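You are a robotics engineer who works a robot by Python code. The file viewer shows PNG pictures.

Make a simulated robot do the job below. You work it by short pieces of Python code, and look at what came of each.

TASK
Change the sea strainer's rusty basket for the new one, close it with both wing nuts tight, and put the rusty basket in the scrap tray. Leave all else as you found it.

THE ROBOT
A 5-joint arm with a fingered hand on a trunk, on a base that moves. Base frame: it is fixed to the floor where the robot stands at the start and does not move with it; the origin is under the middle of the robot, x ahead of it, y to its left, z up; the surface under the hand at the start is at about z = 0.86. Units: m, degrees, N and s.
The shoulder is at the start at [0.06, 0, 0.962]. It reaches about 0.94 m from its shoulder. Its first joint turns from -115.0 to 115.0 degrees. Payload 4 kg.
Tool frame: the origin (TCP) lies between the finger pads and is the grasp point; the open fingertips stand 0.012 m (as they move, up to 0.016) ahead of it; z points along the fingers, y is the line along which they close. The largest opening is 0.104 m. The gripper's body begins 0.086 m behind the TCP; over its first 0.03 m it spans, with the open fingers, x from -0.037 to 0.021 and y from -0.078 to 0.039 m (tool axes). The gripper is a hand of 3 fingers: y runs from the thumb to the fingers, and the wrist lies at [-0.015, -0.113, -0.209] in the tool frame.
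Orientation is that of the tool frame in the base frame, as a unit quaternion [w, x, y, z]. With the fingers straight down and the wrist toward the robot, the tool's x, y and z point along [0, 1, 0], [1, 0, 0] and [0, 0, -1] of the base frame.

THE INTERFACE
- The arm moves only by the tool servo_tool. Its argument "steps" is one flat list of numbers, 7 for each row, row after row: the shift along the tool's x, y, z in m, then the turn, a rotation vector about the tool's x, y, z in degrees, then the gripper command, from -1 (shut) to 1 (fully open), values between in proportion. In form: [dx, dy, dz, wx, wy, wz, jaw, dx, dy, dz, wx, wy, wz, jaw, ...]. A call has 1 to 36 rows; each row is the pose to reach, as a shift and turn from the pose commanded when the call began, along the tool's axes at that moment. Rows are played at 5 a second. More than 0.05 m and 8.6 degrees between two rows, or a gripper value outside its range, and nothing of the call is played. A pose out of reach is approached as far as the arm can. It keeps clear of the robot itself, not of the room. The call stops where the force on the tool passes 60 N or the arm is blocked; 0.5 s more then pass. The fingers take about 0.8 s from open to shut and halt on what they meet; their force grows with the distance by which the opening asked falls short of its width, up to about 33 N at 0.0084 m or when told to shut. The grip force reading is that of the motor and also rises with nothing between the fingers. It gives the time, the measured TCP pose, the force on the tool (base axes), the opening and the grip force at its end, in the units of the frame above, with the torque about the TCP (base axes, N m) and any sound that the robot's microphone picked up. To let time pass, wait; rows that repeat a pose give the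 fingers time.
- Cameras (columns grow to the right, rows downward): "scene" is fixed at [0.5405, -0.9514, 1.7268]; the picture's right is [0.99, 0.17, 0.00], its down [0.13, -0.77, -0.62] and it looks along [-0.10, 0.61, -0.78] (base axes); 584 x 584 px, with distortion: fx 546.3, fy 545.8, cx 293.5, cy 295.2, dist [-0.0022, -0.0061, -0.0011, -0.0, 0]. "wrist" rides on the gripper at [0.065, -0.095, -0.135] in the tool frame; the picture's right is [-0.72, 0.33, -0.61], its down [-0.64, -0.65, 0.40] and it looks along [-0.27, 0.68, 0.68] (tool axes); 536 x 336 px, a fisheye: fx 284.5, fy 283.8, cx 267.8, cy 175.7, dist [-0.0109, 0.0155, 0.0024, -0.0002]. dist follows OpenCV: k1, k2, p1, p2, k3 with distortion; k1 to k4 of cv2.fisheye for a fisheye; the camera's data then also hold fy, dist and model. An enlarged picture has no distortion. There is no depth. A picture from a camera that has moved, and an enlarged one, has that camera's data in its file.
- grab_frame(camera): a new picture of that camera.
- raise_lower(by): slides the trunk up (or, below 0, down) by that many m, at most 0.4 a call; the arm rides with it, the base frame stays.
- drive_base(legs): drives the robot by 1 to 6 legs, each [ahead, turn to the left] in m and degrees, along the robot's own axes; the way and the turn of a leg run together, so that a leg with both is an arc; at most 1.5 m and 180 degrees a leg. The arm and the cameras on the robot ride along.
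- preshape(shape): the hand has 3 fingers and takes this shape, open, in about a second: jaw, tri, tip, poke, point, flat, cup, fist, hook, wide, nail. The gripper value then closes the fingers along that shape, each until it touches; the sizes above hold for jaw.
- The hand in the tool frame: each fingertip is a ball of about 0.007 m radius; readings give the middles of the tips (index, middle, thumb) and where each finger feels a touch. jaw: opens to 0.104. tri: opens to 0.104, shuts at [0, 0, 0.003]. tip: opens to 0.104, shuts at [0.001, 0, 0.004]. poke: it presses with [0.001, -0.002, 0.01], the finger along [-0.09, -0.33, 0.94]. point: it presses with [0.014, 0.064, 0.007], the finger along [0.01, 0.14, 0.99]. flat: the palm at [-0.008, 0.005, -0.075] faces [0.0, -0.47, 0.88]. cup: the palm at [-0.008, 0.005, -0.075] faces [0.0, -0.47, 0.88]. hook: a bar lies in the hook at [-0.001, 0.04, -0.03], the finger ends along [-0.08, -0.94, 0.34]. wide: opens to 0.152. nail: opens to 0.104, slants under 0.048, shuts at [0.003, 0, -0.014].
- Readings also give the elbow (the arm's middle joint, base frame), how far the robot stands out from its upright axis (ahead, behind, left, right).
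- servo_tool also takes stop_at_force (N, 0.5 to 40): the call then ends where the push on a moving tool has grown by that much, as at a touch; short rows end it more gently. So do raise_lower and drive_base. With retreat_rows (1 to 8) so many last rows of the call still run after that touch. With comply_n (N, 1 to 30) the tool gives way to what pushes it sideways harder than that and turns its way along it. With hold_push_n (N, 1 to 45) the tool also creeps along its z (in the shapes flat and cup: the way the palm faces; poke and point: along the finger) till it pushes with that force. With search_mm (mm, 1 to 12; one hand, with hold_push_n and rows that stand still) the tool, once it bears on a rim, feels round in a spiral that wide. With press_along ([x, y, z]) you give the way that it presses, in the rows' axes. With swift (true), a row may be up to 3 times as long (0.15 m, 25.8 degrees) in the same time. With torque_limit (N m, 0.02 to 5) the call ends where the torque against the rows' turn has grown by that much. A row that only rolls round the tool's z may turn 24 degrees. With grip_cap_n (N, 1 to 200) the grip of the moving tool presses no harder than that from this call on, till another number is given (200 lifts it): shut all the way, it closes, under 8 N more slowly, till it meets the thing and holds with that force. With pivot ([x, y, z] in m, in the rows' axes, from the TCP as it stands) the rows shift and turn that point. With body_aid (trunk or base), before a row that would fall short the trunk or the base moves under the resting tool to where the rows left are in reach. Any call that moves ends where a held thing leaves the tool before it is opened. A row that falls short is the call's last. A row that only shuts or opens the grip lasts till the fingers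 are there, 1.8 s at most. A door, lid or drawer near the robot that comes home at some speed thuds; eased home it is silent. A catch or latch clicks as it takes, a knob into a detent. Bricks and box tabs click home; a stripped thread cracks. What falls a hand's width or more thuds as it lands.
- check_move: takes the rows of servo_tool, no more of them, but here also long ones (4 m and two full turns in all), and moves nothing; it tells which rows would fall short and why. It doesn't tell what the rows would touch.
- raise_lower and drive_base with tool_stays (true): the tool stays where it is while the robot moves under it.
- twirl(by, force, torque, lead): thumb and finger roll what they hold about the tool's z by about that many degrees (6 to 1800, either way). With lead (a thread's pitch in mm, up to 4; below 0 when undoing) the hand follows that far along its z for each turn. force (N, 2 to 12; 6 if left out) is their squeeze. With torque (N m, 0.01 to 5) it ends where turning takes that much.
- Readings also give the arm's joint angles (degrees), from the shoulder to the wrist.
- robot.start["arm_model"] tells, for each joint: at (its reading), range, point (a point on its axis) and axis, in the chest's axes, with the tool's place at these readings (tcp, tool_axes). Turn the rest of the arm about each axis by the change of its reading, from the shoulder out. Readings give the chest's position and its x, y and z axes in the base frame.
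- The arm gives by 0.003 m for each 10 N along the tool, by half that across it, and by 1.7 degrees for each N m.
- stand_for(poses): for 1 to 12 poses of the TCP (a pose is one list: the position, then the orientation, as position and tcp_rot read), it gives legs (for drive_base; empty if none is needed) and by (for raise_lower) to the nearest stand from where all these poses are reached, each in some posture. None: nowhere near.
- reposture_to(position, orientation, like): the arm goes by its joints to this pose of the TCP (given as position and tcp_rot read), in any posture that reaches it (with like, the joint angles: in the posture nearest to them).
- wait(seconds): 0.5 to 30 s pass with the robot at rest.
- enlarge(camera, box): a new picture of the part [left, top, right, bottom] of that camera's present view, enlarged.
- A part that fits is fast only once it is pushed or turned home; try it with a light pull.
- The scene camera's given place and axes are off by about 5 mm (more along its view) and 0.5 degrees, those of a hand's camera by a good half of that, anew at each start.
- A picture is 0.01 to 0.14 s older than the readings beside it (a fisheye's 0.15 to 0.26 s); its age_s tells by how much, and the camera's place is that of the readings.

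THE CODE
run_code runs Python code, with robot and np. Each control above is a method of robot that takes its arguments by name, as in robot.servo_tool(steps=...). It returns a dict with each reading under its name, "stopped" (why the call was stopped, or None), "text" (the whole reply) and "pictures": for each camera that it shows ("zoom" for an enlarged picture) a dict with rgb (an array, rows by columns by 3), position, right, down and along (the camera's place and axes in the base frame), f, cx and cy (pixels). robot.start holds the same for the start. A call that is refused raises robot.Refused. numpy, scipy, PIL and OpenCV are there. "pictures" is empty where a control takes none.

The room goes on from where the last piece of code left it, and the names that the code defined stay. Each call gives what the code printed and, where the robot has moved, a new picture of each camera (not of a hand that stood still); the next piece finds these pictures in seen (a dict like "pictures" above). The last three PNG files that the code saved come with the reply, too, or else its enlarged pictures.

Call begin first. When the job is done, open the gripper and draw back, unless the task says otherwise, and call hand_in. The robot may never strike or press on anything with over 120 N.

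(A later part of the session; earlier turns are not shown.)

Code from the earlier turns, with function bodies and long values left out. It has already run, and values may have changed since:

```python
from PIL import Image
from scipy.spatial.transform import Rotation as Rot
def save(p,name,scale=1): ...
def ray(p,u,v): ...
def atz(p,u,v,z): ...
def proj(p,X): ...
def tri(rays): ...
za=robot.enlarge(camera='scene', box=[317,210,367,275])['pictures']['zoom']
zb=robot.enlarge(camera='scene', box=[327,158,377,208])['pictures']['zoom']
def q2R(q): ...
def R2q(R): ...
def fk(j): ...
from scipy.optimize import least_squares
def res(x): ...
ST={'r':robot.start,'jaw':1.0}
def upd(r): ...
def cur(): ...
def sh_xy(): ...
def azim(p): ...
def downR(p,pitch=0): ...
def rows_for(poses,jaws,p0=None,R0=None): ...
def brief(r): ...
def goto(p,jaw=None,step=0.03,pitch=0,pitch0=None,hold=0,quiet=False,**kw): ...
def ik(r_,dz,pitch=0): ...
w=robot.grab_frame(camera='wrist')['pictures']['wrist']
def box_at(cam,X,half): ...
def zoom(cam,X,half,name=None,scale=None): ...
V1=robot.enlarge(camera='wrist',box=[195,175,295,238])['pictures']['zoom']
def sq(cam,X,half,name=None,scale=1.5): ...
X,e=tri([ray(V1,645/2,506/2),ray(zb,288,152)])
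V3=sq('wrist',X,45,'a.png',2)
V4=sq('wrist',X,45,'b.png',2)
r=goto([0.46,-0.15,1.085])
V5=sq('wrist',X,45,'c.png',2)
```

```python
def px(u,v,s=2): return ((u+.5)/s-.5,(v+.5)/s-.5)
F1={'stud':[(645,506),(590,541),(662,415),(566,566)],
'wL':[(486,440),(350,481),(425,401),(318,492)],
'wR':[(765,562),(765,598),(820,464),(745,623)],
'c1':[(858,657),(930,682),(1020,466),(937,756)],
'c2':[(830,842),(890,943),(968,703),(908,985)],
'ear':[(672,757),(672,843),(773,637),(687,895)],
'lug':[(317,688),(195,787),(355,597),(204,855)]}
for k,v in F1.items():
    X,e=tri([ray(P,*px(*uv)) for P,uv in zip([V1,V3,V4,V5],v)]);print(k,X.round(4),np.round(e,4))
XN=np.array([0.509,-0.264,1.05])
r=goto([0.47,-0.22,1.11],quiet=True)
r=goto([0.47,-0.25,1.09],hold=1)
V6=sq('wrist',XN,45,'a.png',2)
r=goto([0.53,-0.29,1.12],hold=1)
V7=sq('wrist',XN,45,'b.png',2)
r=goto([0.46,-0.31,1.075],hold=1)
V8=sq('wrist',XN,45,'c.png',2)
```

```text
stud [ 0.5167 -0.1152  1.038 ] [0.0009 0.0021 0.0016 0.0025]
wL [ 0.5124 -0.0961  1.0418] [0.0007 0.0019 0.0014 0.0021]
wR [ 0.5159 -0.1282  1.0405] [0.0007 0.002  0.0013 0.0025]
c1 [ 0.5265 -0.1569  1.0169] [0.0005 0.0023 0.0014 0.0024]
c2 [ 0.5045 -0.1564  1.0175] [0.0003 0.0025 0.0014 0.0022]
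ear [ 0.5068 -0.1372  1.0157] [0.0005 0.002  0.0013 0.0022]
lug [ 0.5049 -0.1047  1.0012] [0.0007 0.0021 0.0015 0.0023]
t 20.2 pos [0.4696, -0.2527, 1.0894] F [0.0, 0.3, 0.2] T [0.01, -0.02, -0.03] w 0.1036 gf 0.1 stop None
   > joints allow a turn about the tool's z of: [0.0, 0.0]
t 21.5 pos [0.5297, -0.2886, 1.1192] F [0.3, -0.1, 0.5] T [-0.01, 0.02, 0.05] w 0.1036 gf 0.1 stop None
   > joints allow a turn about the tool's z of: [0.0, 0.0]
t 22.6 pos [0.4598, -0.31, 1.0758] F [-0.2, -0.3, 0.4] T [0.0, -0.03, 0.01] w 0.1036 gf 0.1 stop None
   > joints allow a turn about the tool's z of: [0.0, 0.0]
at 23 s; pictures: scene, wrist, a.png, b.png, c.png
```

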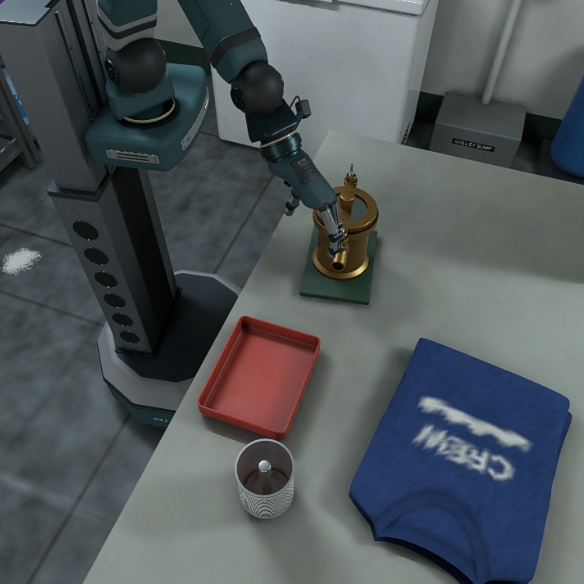

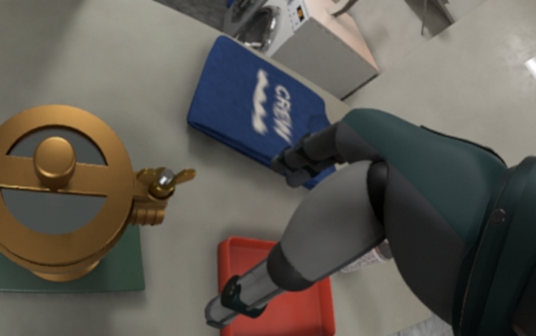

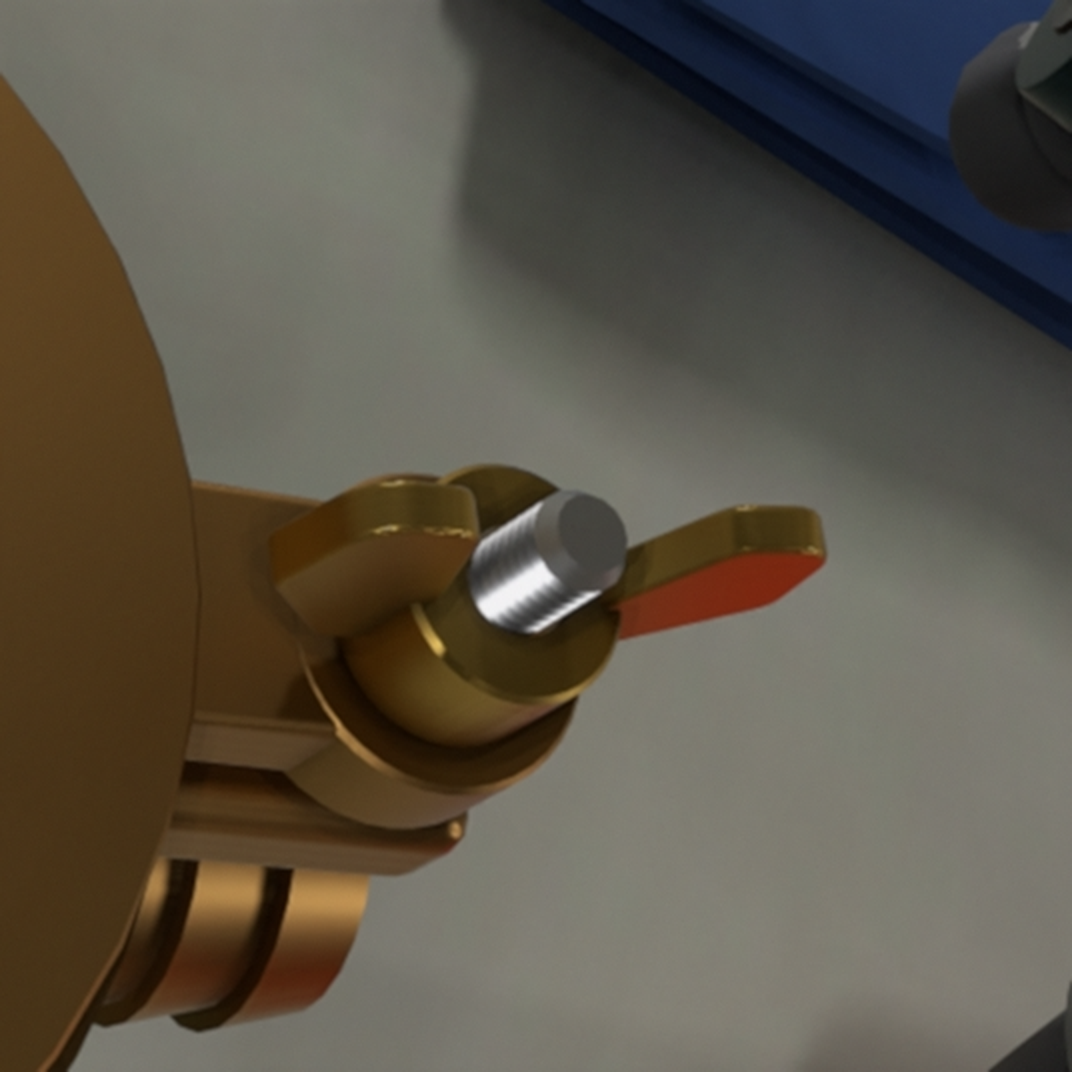

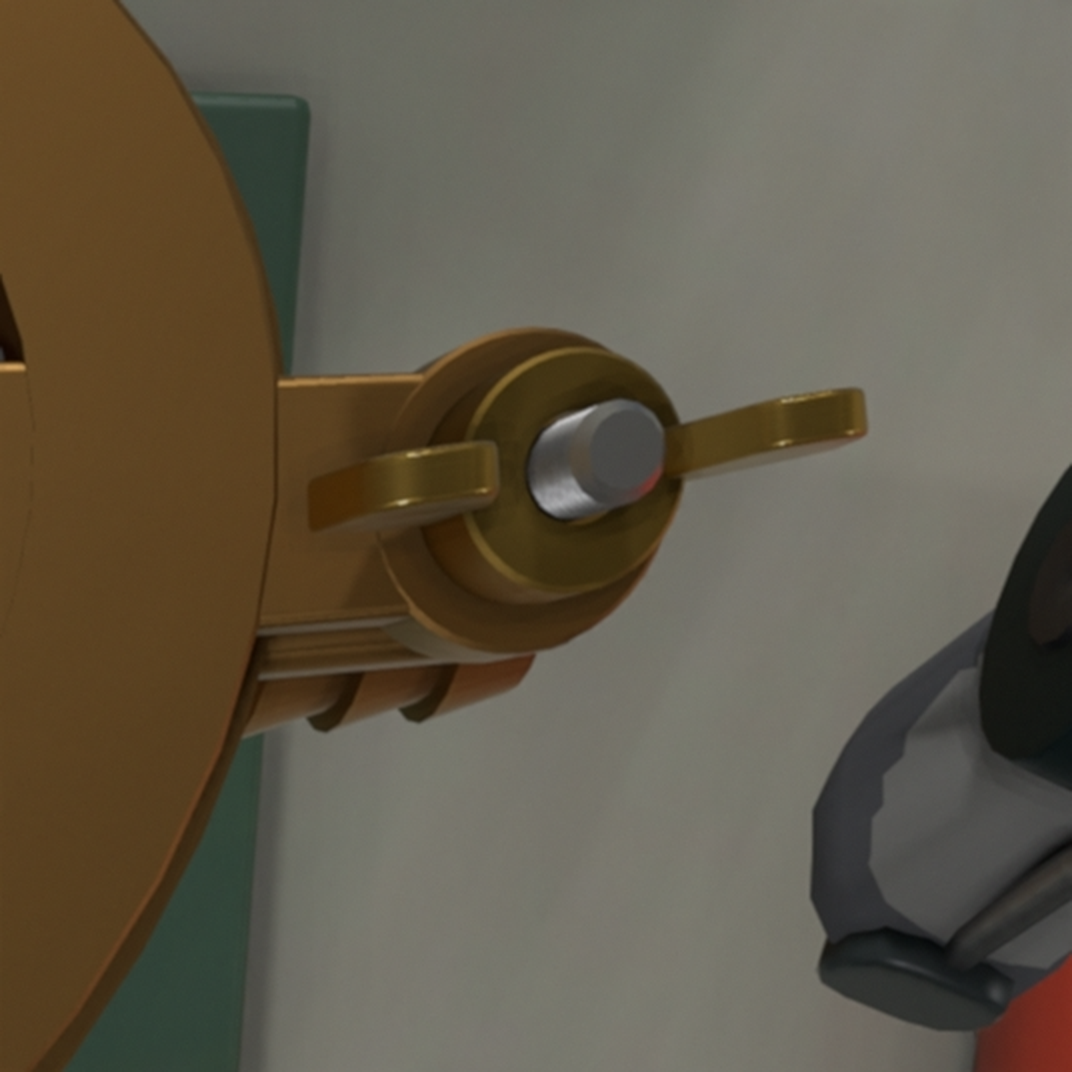

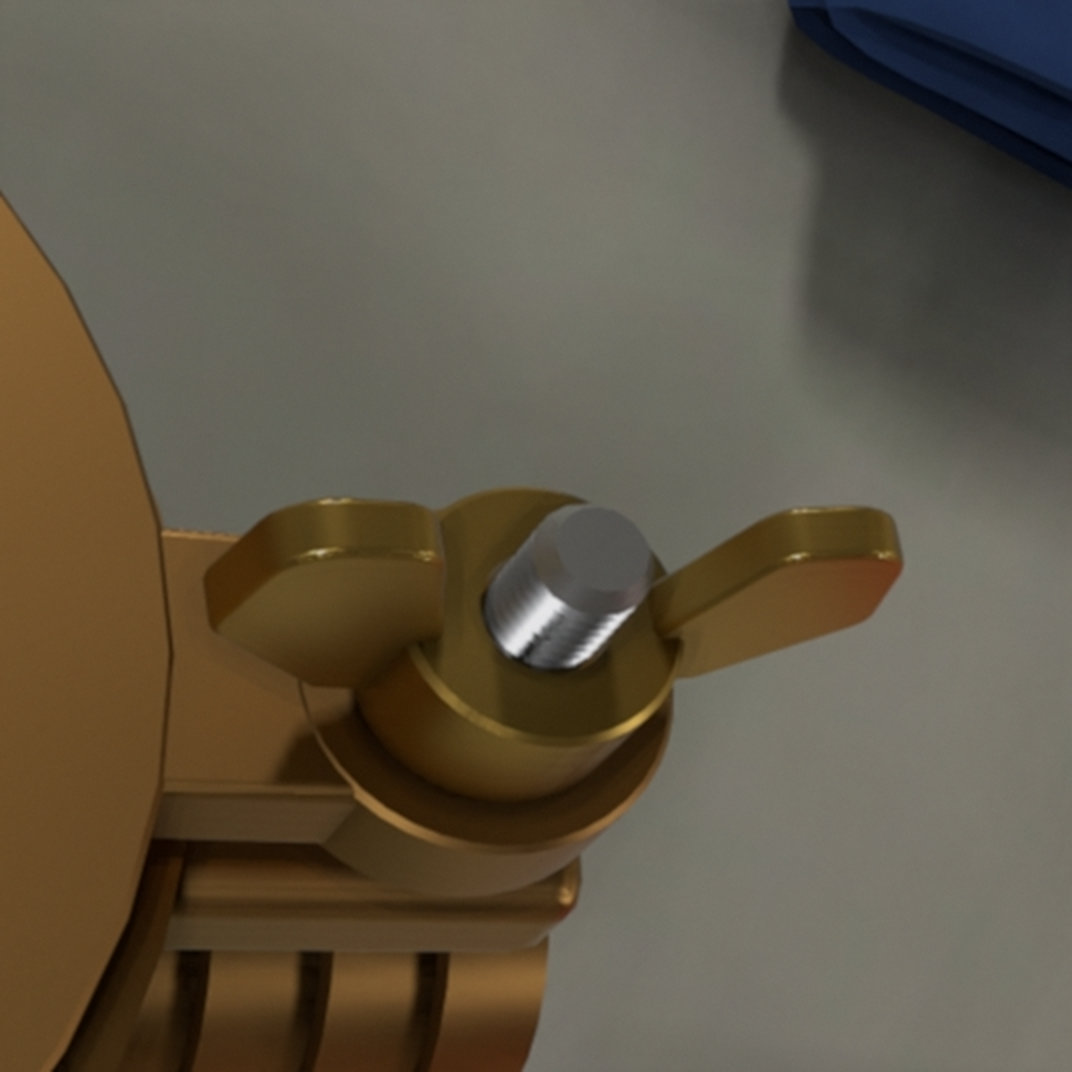

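```python
def settle(t=0.6,quiet=True):
    r=upd(robot.wait(seconds=t))
    if not quiet: brief(r)
    return r
X,e=tri([ray(V6,*px(592,533)),ray(V7,*px(626,449)),ray(V8,*px(606,548))]);print(X,e)
for V in (V3,V4,V5,V6,V7,V8):
    p,R=V['tcp']; print(R.T@(V['position']-p), V['age_s'])
r=settle(0.6,False); r=settle(1,False)
V9=sq('wrist',XN,45,'a.png',2)
print(V9['position'],V8['position'],V9['cx'],V8['cx'],V9['cy'],V8['cy'],V9['along'],V8['along'])
p,R=V9['tcp']; print(R.T@(V9['position']-p))
print(atz(V8,*px(606,548),1.04))
```

```text
[ 0.51018777 -0.26772128  1.04708805] [np.float64(0.001031175777343221), np.float64(0.000685233185138694), np.float64(0.0008903314203277437)]
[ 0.06485935 -0.0948379  -0.13592166] 0.172
[ 0.06519255 -0.09378214 -0.13516779] 0.185
[ 0.06639808 -0.09403967 -0.13475112] 0.178
[ 0.06640626 -0.094105   -0.13562403] 0.204
[ 0.06519159 -0.09372885 -0.135097  ] 0.199
[ 0.06567971 -0.09413881 -0.13597739] 0.194
t 23.2 pos [0.4602, -0.3108, 1.0779] F [-0.5, 0.4, -0.1] T [-0.02, 0.02, 0.0] w 0.1036 gf 0.1 stop None
   > mean force: [-0.04, 0.04, 0.08]
t 24.2 pos [0.4603, -0.3107, 1.0779] F [0.2, 0.3, 0.0] T [-0.01, -0.01, 0.03] w 0.1036 gf 0.2 stop None
   > mean force: [-0.05, -0.08, 0.07]
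[ 0.4288 -0.1998  1.2121] [ 0.4291 -0.1993  1.2117] 827.3 823.1 294.9 289.1 [ 0.3565 -0.6425 -0.6783] [ 0.3569 -0.6426 -0.678 ]
[ 0.06544871 -0.09512367 -0.13404721]
[ 0.51324727 -0.26969834  1.04      ]
at 24 s; pictures: scene, wrist, a.png
```

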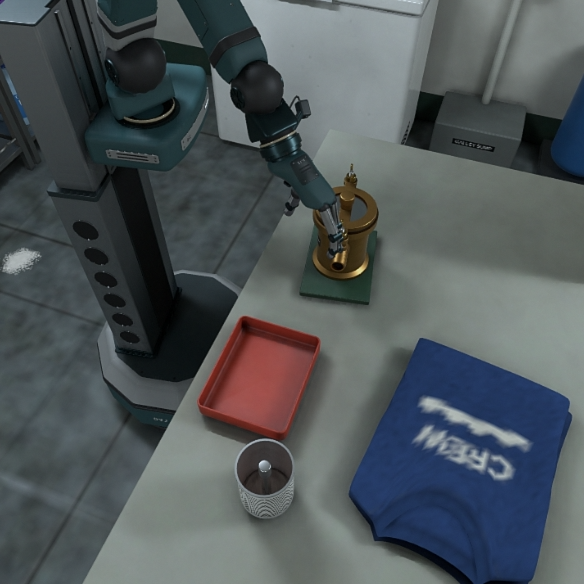

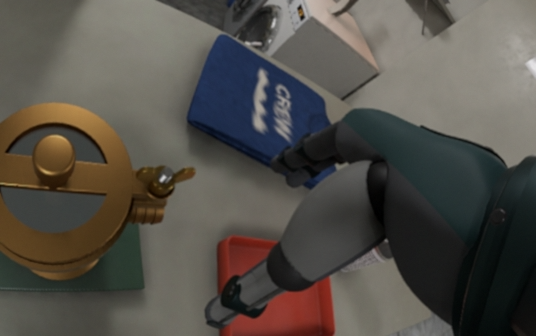

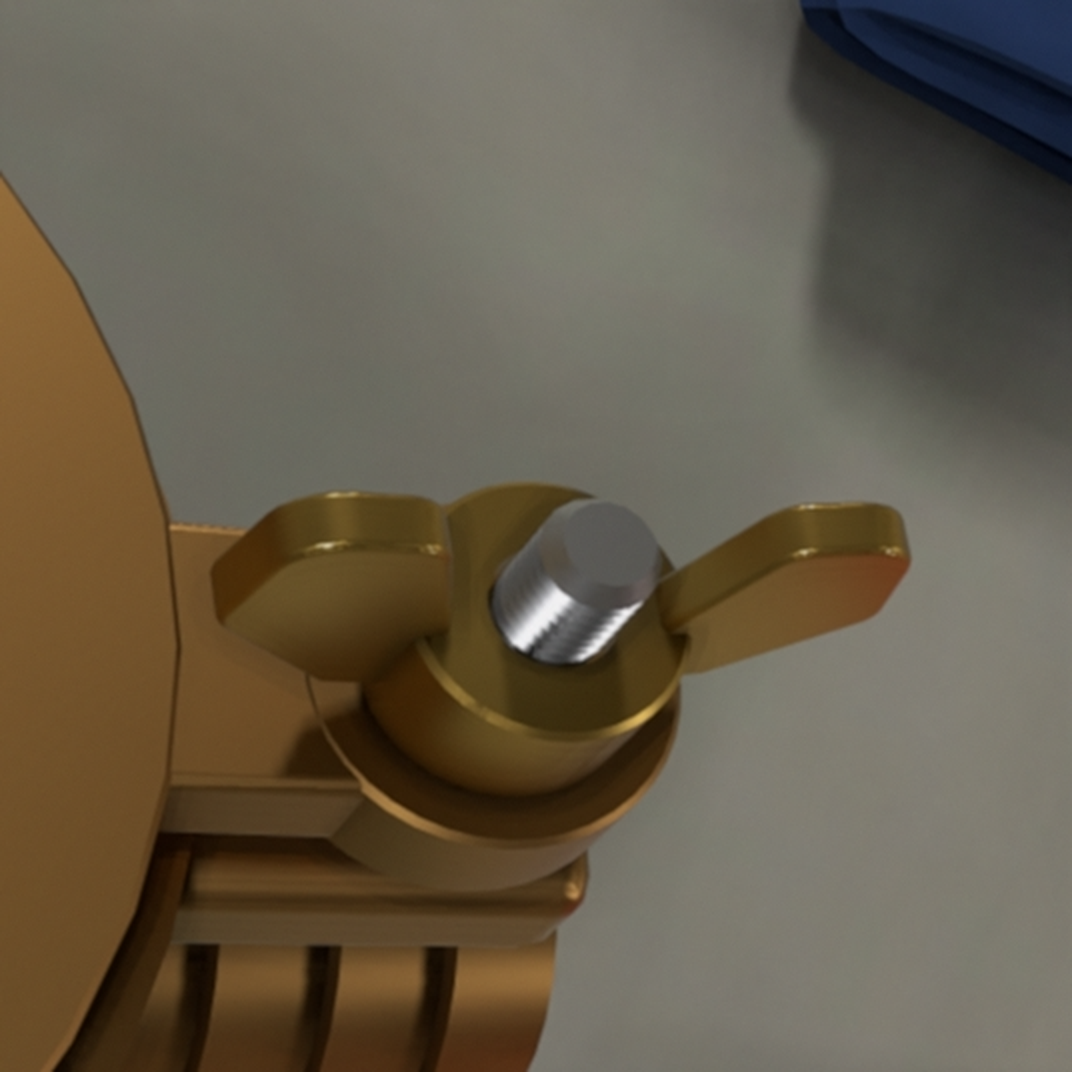

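```python
def sync():
    p,R=cur(); ST['cmd']=(p,R)
def play(poses,jaws=None,quiet=False,**kw):
    if jaws is None: jaws=ST['jaw']
    if np.isscalar(jaws): jaws=[jaws]*len(poses)
    p0,R0=ST['cmd']
    r=upd(robot.servo_tool(steps=rows_for(poses,jaws,p0,R0),**kw))
    ST['jaw']=jaws[-1]
    if r['stopped'] or 'out of reach' in r['text'] or kw.get('hold_push_n') or kw.get('comply_n'):
        if not quiet: brief(r)
        ST['last']=r
        settle(0.5); sync(); return r
    ST['cmd']=(np.array(poses[-1][0],float),poses[-1][1]); ST['last']=r
    if not quiet: brief(r)
    return r
def brief(r):
    print('t',r['clock'],'pos',r['position'],'F',r['ft_force'],'T',r['torque'],'w',r['grip_width'],'gf',r['gripper_force'],'stop',r['stopped'])
    known=set(robot.start.keys())|{"joints allow a turn about the tool's z of"}
    for l in r['text'].split('\n'):
        if l.split(':')[0] not in known: print('   >',l)
def pitch_of(p,R): return np.degrees(Rot.from_matrix(downR(p).T@R).as_rotvec()[0])
def goto(p,jaw=None,step=0.03,pitch=0,hold=0,quiet=False,**kw):
    if jaw is None: jaw=ST['jaw']
    p0,R0=ST['cmd'];p=np.array(p,float)
    pitch0=pitch_of(p0,R0)
    ang=np.degrees(Rot.from_matrix(R0.T@downR(p,pitch)).magnitude())
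    n=int(max(1,np.ceil(np.linalg.norm(p-p0)/step-1e-6),np.ceil(ang/6)))
    assert n+hold<=36,n
    poses=[(p0+(p-p0)*k/n,downR(p0+(p-p0)*k/n,pitch0+(pitch-pitch0)*k/n)) for k in range(1,n+1)]
    poses+=[poses[-1]]*hold
    return play(poses,jaw,quiet=quiet,**kw)
sync()
for p in [(0.5,-0.3,1.12),(0.52,-0.2,1.12),(0.52,-0.1,1.13),(0.48,-0.15,1.11),(0.5,-0.3,1.12),(0.52,-0.2,1.12),(0.55,-0.35,1.12)]:
    r=goto(p,quiet=True); a=np.array(r['position'])-p
    r=settle(1.0); q,R=cur(); print(p,(a*1000).round(1),((q-p)*1000).round(1),np.degrees(Rot.from_matrix(ST['cmd'][1].T@R).as_rotvec()).round(2),r['chest position'])
r=upd(robot.preshape(shape='poke'));brief(r);print(r['fingertips'])
s1=sq('scene',cur()[0]+[0,0,0.05],70,'a.png',1.5)
w1=sq('wrist',cur()[0],80,'b.png',1.5)
```

```text
(0.5, -0.3, 1.12) [-0.5  0.6 -2.4] [-0.6  0.5 -2.5] [ 0.21 -0.15  0.03] [0.0001, -0.0005, 1.162]
(0.52, -0.2, 1.12) [ 0.1 -0.2 -4. ] [ 0.2  0.3 -4. ] [-0.13 -0.22 -0.  ] [0.0001, -0.0005, 1.162]
(0.52, -0.1, 1.13) [-0.1  0.5 -4.4] [ 0.   0.8 -4.5] [-0.07  0.09  0.02] [0.0001, -0.0004, 1.162]
(0.48, -0.15, 1.11) [-0.6  1.4 -3. ] [-0.6  1.1 -2.7] [0.   0.   0.06] [0.0001, -0.0004, 1.162]
(0.5, -0.3, 1.12) [-1.1  0.2 -2. ] [-0.8 -0.2 -2.3] [ 0.05 -0.1  -0.03] [0.0001, -0.0005, 1.162]
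(0.52, -0.2, 1.12) [-1.1 -0.5 -2.7] [-0.9 -0.7 -2.9] [ 0.06 -0.1  -0.1 ] [0.0001, -0.0005, 1.162]
(0.55, -0.35, 1.12) [-1.2  2.5 -2.4] [ 0.1  0.6 -2.7] [-0.   -0.26 -0.27] [0.0001, -0.0005, 1.162]
t 43.0 pos [0.5501, -0.3494, 1.1172] F [-1.1, -0.6, -0.2] T [-0.03, 0.0, 0.03] w 0.0001 gf 0.1 stop None
[[0.001, 0.0068, 0.0054], [-0.009, -0.0025, -0.0439], [0.0101, 0.0005, -0.0404]]
at 43 s; pictures: scene, wrist, a.png, b.png
```

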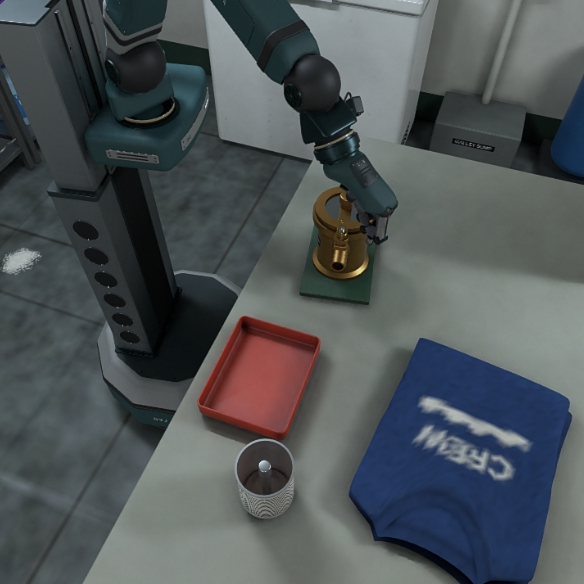

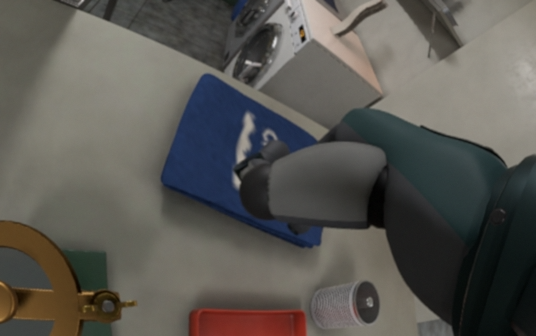

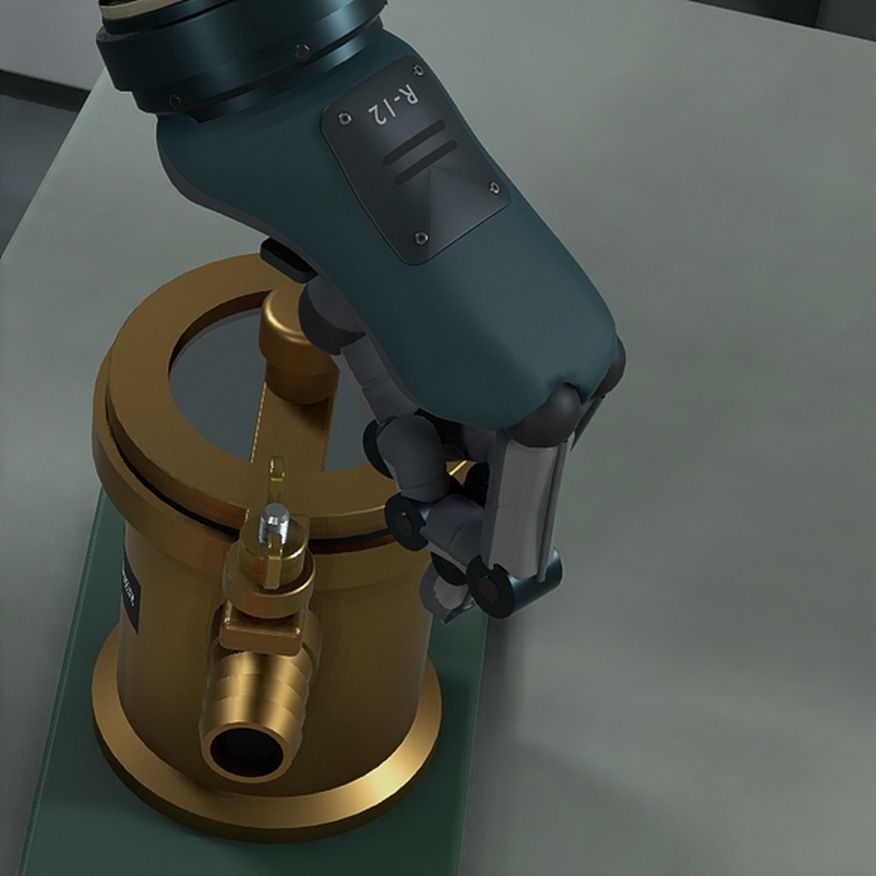

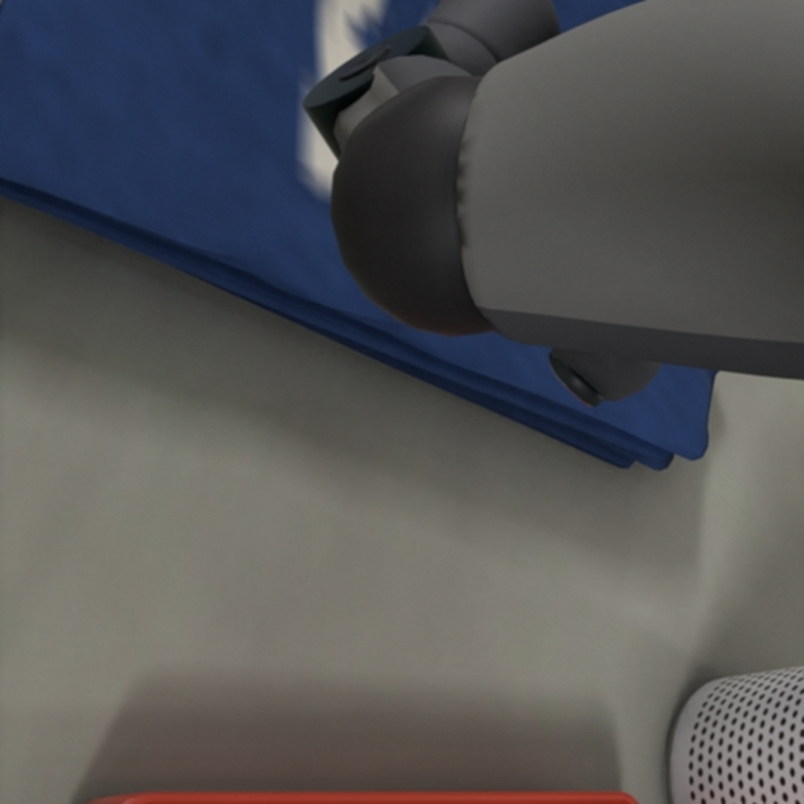

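```python
from PIL import ImageDraw
XF=np.array([0.511,-0.110,1.045]);XN=np.array([0.510,-0.268,1.045])
def montage(ims,name,cols=3,size=400,grid=True):
    rows=(len(ims)+cols-1)//cols
    M=Image.new('RGB',(cols*size,rows*size))
    for i,z in enumerate(ims):
        im=Image.fromarray(z['rgb']).resize((size,size),Image.LANCZOS)
        d=ImageDraw.Draw(im);d.text((3,3),str(i),fill=(255,255,0))
        M.paste(im,((i%cols)*size,(i//cols)*size))
    M.save(name)
def mpx(z,u,v,size=400):
    s=size/z['rgb'].shape[0]; return ((u%size+.5)/s-.5,(v%size+.5)/s-.5)
CF=[];CN=[]
for p,pit in [((0.47,-0.33,1.10),0),((0.55,-0.30,1.11),0),((0.47,-0.27,1.16),0),((0.47,-0.22,1.10),0),((0.56,-0.22,1.12),0),((0.55,-0.28,1.11),-25),((0.48,-0.27,1.10),20),((0.55,-0.19,1.11),-25),((0.48,-0.19,1.10),20)]:
    r=goto(p,pitch=pit,quiet=True);settle(0.8)
    CF.append(sq('wrist',XF,20));CN.append(sq('wrist',XN,20))
    print(p,pit,cur()[0],ST['r']['joint angles'],'out of reach' in r['text'])
montage(CF,'a.png');montage(CN,'b.png')
```

```text
(0.47, -0.33, 1.1) 0 [ 0.4686 -0.3298  1.097 ] [40.5, 11.4, 0.0, 114.9, 0.0, 16.7, 0.0] False
(0.55, -0.3, 1.11) 0 [ 0.5498 -0.2997  1.1069] [32.9, 17.8, 0.0, 104.1, 0.0, 21.2, 0.0] False
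(0.47, -0.27, 1.16) 0 [ 0.4705 -0.2689  1.1576] [35.0, 1.5, 0.0, 116.4, 0.0, 25.1, 0.0] False
(0.47, -0.22, 1.1) 0 [ 0.4697 -0.2196  1.0958] [30.0, 2.3, 0.0, 126.4, 0.0, 14.3, -0.2] False
(0.56, -0.22, 1.12) 0 [ 0.5603 -0.2213  1.116 ] [25.3, 12.9, 0.0, 109.5, 0.0, 20.4, 0.1] False
(0.55, -0.28, 1.11) -25 [ 0.5497 -0.2798  1.1084] [31.2, 11.8, 0.0, 125.9, 0.0, -19.8, -0.4] False
(0.48, -0.27, 1.1) 20 [ 0.4801 -0.27    1.0971] [34.4, 17.2, 0.0, 102.2, 0.0, 43.6, 0.0] False
(0.55, -0.19, 1.11) -25 [ 0.5497 -0.1883  1.1065] [22.8, 6.4, 0.0, 133.1, 0.0, -21.4, -0.2] False
(0.48, -0.19, 1.1) 20 [ 0.4803 -0.189   1.0968] [26.1, 11.2, 0.0, 110.7, 0.0, 40.7, -0.1] False
at 63 s; pictures: scene, wrist, a.png, b.png
```

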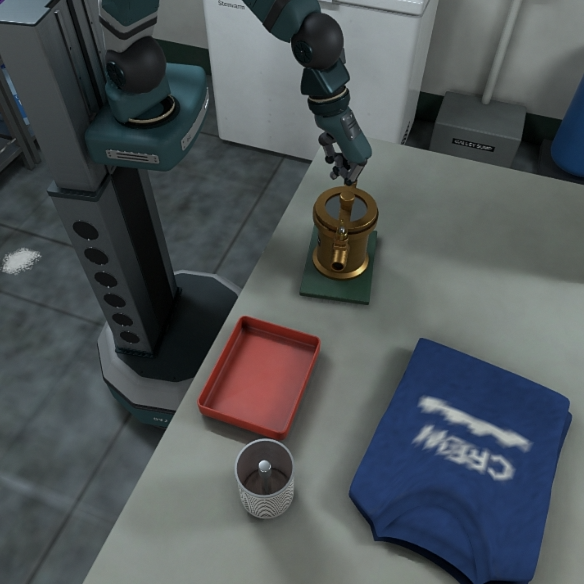

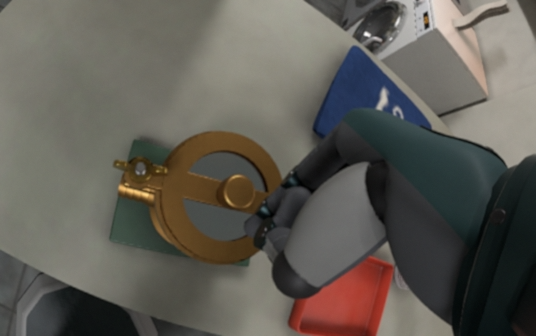

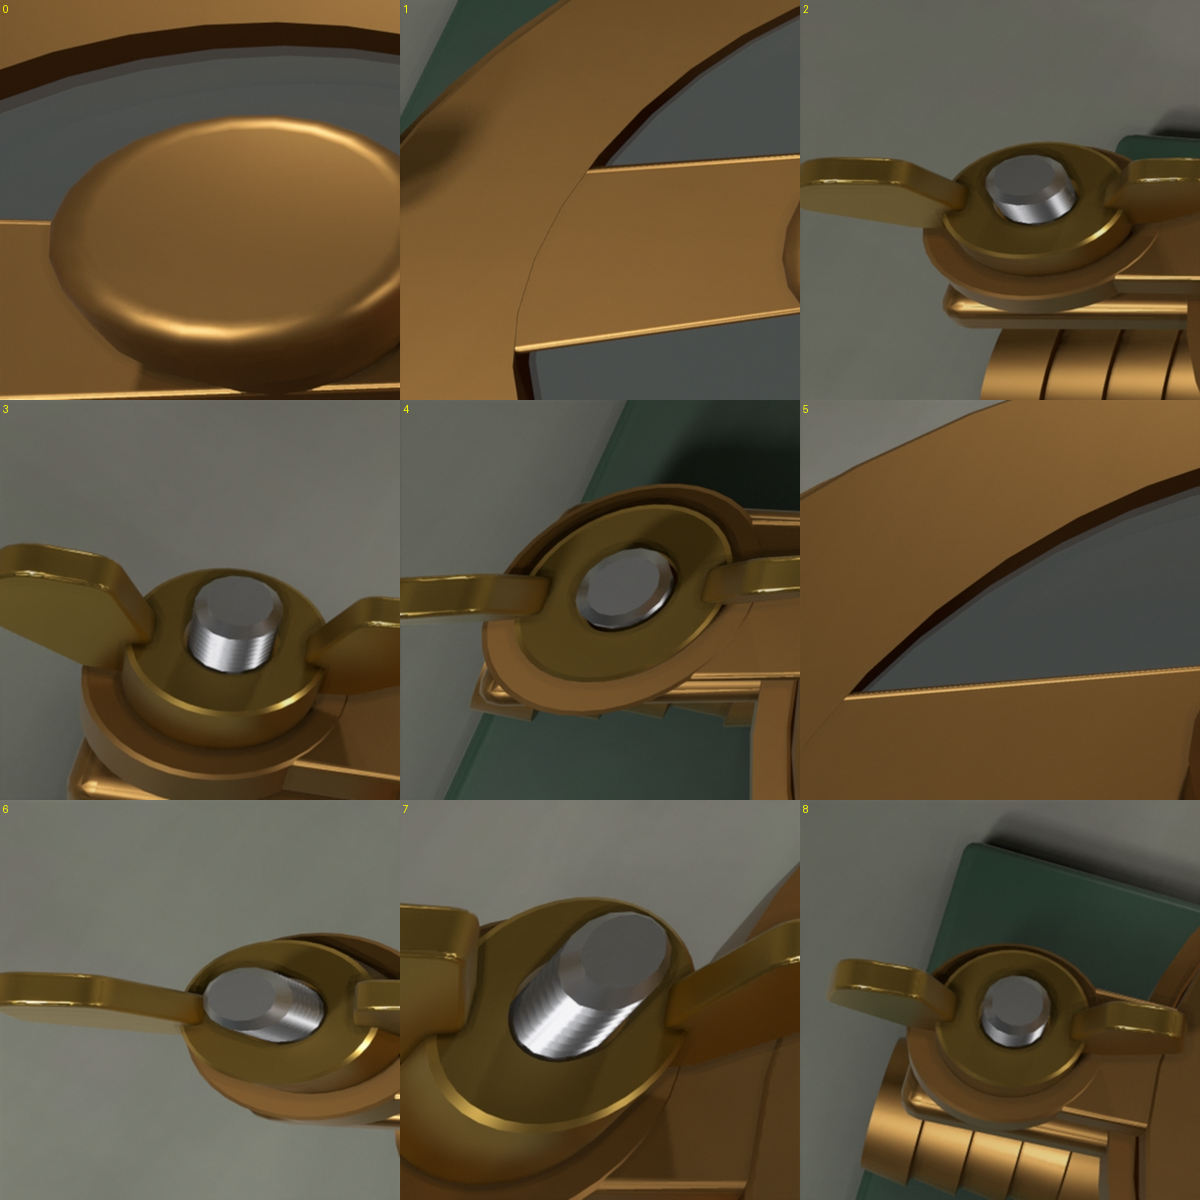

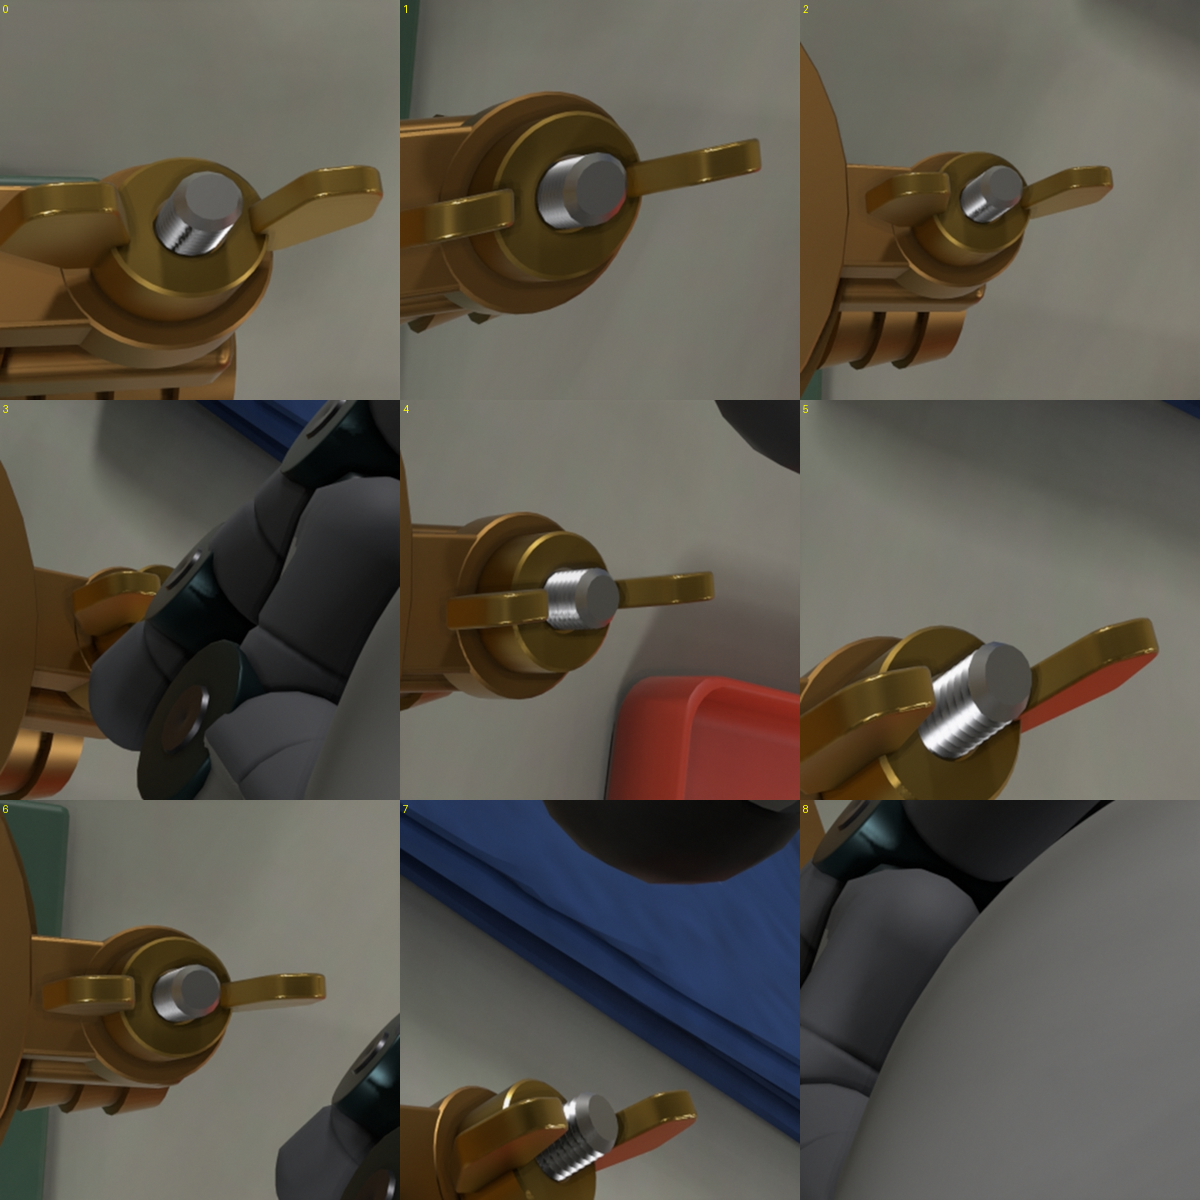

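```python
oF={2:(1028,175),3:(238,600),4:(624,589),6:(238,992),7:(624,950),8:(1016,1000)}
oN={0:(210,195),1:(600,186),2:(1006,183),4:(600,598),5:(1004,675),6:(201,988),7:(598,1115)}
OBS=[(0,CF[i],mpx(CF[i],*uv)) for i,uv in oF.items()]+[(1,CN[i],mpx(CN[i],*uv)) for i,uv in oN.items()]+[(1,V9,px(614,543)),(0,V1,px(645,506))]
for k in (0,1): print(tri([ray(z,*uv) for kk,z,uv in OBS if kk==k]))
def corr(z,c):
    z=dict(z); B=np.array([z['right'],z['down'],z['along']]).T
    z['position']=np.array(z['position'])+B@c[:3]
    B=B@Rot.from_rotvec(c[3:6]).as_matrix()
    z['right'],z['down'],z['along']=B.T
    return z
def res(x):
    out=[]
    for k,z,uv in OBS:
        o,d=ray(corr(z,x[6:]),*uv); X=x[3*k:3*k+3]
        out+=list(np.cross(d,X-o)/0.0006)
    out+=list(x[6:9]/0.002)+list(x[9:12]/np.radians(0.3))+[(x[2]-x[5])/0.0002]
    return np.array(out)
s=least_squares(res,np.r_[XF,XN,np.zeros(6)]);x=s.x
print(x[:6].round(4),(x[6:9]*1000).round(1),np.degrees(x[9:]).round(2),np.sqrt(np.diag(np.linalg.inv(s.jac.T@s.jac))).round(4))
print((np.linalg.norm(res(x)[:3*len(OBS)].reshape(-1,3),axis=1)*0.6).round(2))
WC=x[6:].copy();XF=x[:3].copy();XN=x[3:6].copy();print(np.linalg.norm(XF-XN))
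print(atz(zb,288,152,XF[2]),atz(za,292,158,XF[2]))
```

```text
(array([ 0.51198566, -0.11117724,  1.04579323]), [np.float64(0.001727917732582522), np.float64(0.0008615708313068227), np.float64(0.001384366159072238), np.float64(0.0006907297399182048), np.float64(0.001959797503484417), np.float64(0.0009798188114108694), np.float64(0.0009600767730673174)])
(array([ 0.51076008, -0.26739082,  1.04647486]), [np.float64(0.0012702459246853978), np.float64(0.0006292218202594864), np.float64(0.001434608964935466), np.float64(0.0015149672807900057), np.float64(0.0004116889608195037), np.float64(0.00025537395735753714), np.float64(0.0010468909837847709), np.float64(0.00019567709962398165)])
[ 0.509  -0.1117  1.0472  0.5085 -0.2677  1.0473] [ 1.1  1.3 -0.9] [-0.05 -0.15 -0.47] [0.0014 0.0016 0.0008 0.0014 0.0016 0.0008 0.0015 0.0014 0.0008 0.0036
 0.0032 0.003 ]
[0.95 0.84 1.12 0.61 1.69 0.46 1.31 0.33 1.14 1.13 0.58 0.72 1.09 0.48
 0.32]
0.15600251469552232
[ 0.51080684 -0.1002501   1.0472305 ] [ 0.50977545 -0.25736241  1.0472305 ]
at 63 s; pictures: none, as the robot has not moved
```

```python
def C(z): return corr(z,WC)
def anchored(z,uv,X):
    z=C(z);o,d=ray(z,*uv); z['position']=z['position']+(np.eye(3)-np.outer(d,d))@(X-o); return z
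A=[anchored(P,px(*uv),XF) for P,uv in zip([V1,V3,V4,V5],F1['stud'])]
for k,v in F1.items():
    X,e=tri([ray(P,*px(*uv)) for P,uv in zip(A,v)]);print(k,((X-XF)*1000).round(1),np.round(np.array(e)*1000,1))
def onplane(z,uv,P,n):
    o,d=ray(z,*uv); return o+d*((P-o)@n)/(d@n)
wL=tri([ray(P,*px(*uv)) for P,uv in zip(A,F1['wL'])])[0];wR=tri([ray(P,*px(*uv)) for P,uv in zip(A,F1['wR'])])[0]
t=(wL-wR);t[2]=0;t/=np.linalg.norm(t);n=np.cross(t,[0,0,1]);print('dir',np.degrees(np.arctan2(t[1],t[0])),'half thick',(wL-XF)@n)
for uv in [(318,492),(410,522),(415,610),(385,625),(325,665),(280,650),(206,545),(745,623),(835,650),(800,718),(640,742),(608,738),(620,693)]:
    X=onplane(A[3],px(*uv),wL,n)-XF;print(uv,round(X@t*1000,1),round(X[2]*1000,1))
def circfit(z,uvs,axis):
    def res(x): return [np.linalg.norm((atz(z,*uv,x[0])-axis)[:2])-x[1] for uv in uvs]
    s=least_squares(res,[axis[2]-0.01,0.01]);return (s.x[0]-axis[2])*1000,s.x[1]*1000,np.abs(s.fun).max()*1000
print('hub top',circfit(A[3],[px(*u) for u in [(400,682),(428,714),(480,743),(550,752),(600,728),(475,514),(440,520)]],XF))
print('hub bot',circfit(A[3],[px(*u) for u in [(323,700),(345,750),(400,795),(470,812),(520,798)]],XF))
print('ear top',circfit(A[3],[px(*u) for u in [(270,690),(295,770),(350,822),(420,852),(500,855),(580,815)]],XF))
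r=goto((0.47,-0.24,1.10),jaw=-1,hold=4);settle();print(ST['r']['fingertips'])
K1=sq('wrist',(XF+XN)/2,50,'a.png',2)
r=goto((0.52,-0.25,1.12),hold=1);settle()
K2=sq('wrist',(XF+XN)/2,50,'b.png',2)
```

```text
stud [-0.  0.  0.] [0. 0. 0. 0.]
wL [-4.1 18.2  3.5] [0.3 0.2 0.3 0.4]
wR [ -0.8 -12.3   2.6] [0.4 0.3 0.5 0.1]
c1 [  9.3 -39.6 -19.7] [0.3 0.3 0.1 0.2]
c2 [-11.7 -39.2 -19. ] [0.5 0.3 0.2 0.2]
ear [ -9.5 -21.  -21. ] [0.3 0.2 0.3 0.3]
lug [-11.3   9.8 -35.4] [0.3 0.1 0.1 0.2]
dir 96.25574500368235 half thick -0.002103068849280638
(318, 492) 18.2 3.6
(410, 522) 12.0 3.2
(415, 610) 7.3 -7.6
(385, 625) 8.2 -10.6
(325, 665) 9.4 -18.3
(280, 650) 12.8 -17.9
(206, 545) 21.7 -6.6
(745, 623) -12.1 2.8
(835, 650) -19.1 2.7
(800, 718) -22.0 -7.8
(640, 742) -13.9 -17.5
(608, 738) -11.7 -18.2
(620, 693) -9.4 -11.2
hub top (np.float64(-10.672894439777592), np.float64(9.212343916997693), np.float64(0.45170842152867685))
hub bot (np.float64(-19.9818370795124), np.float64(9.92177477731071), np.float64(0.3550710239217051))
ear top (np.float64(-20.703157539686543), np.float64(13.328402572172616), np.float64(0.5387996345921613))
t 65.0 pos [0.4693, -0.2403, 1.097] F [0.3, 0.2, -0.8] T [-0.01, -0.01, -0.01] w 0.0001 gf 0.0 stop None
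   > mean force: [-0.14, -0.15, 0.19]
[[0.0027, -0.0008, 0.0036], [-0.0089, -0.0033, -0.0469], [0.0058, -0.0027, -0.0408]]
t 66.7 pos [0.5198, -0.2493, 1.117] F [0.0, 0.4, 0.4] T [0.03, 0.0, -0.01] w 0.0001 gf 0.0 stop None
at 67 s; pictures: scene, wrist, a.png, b.png
```

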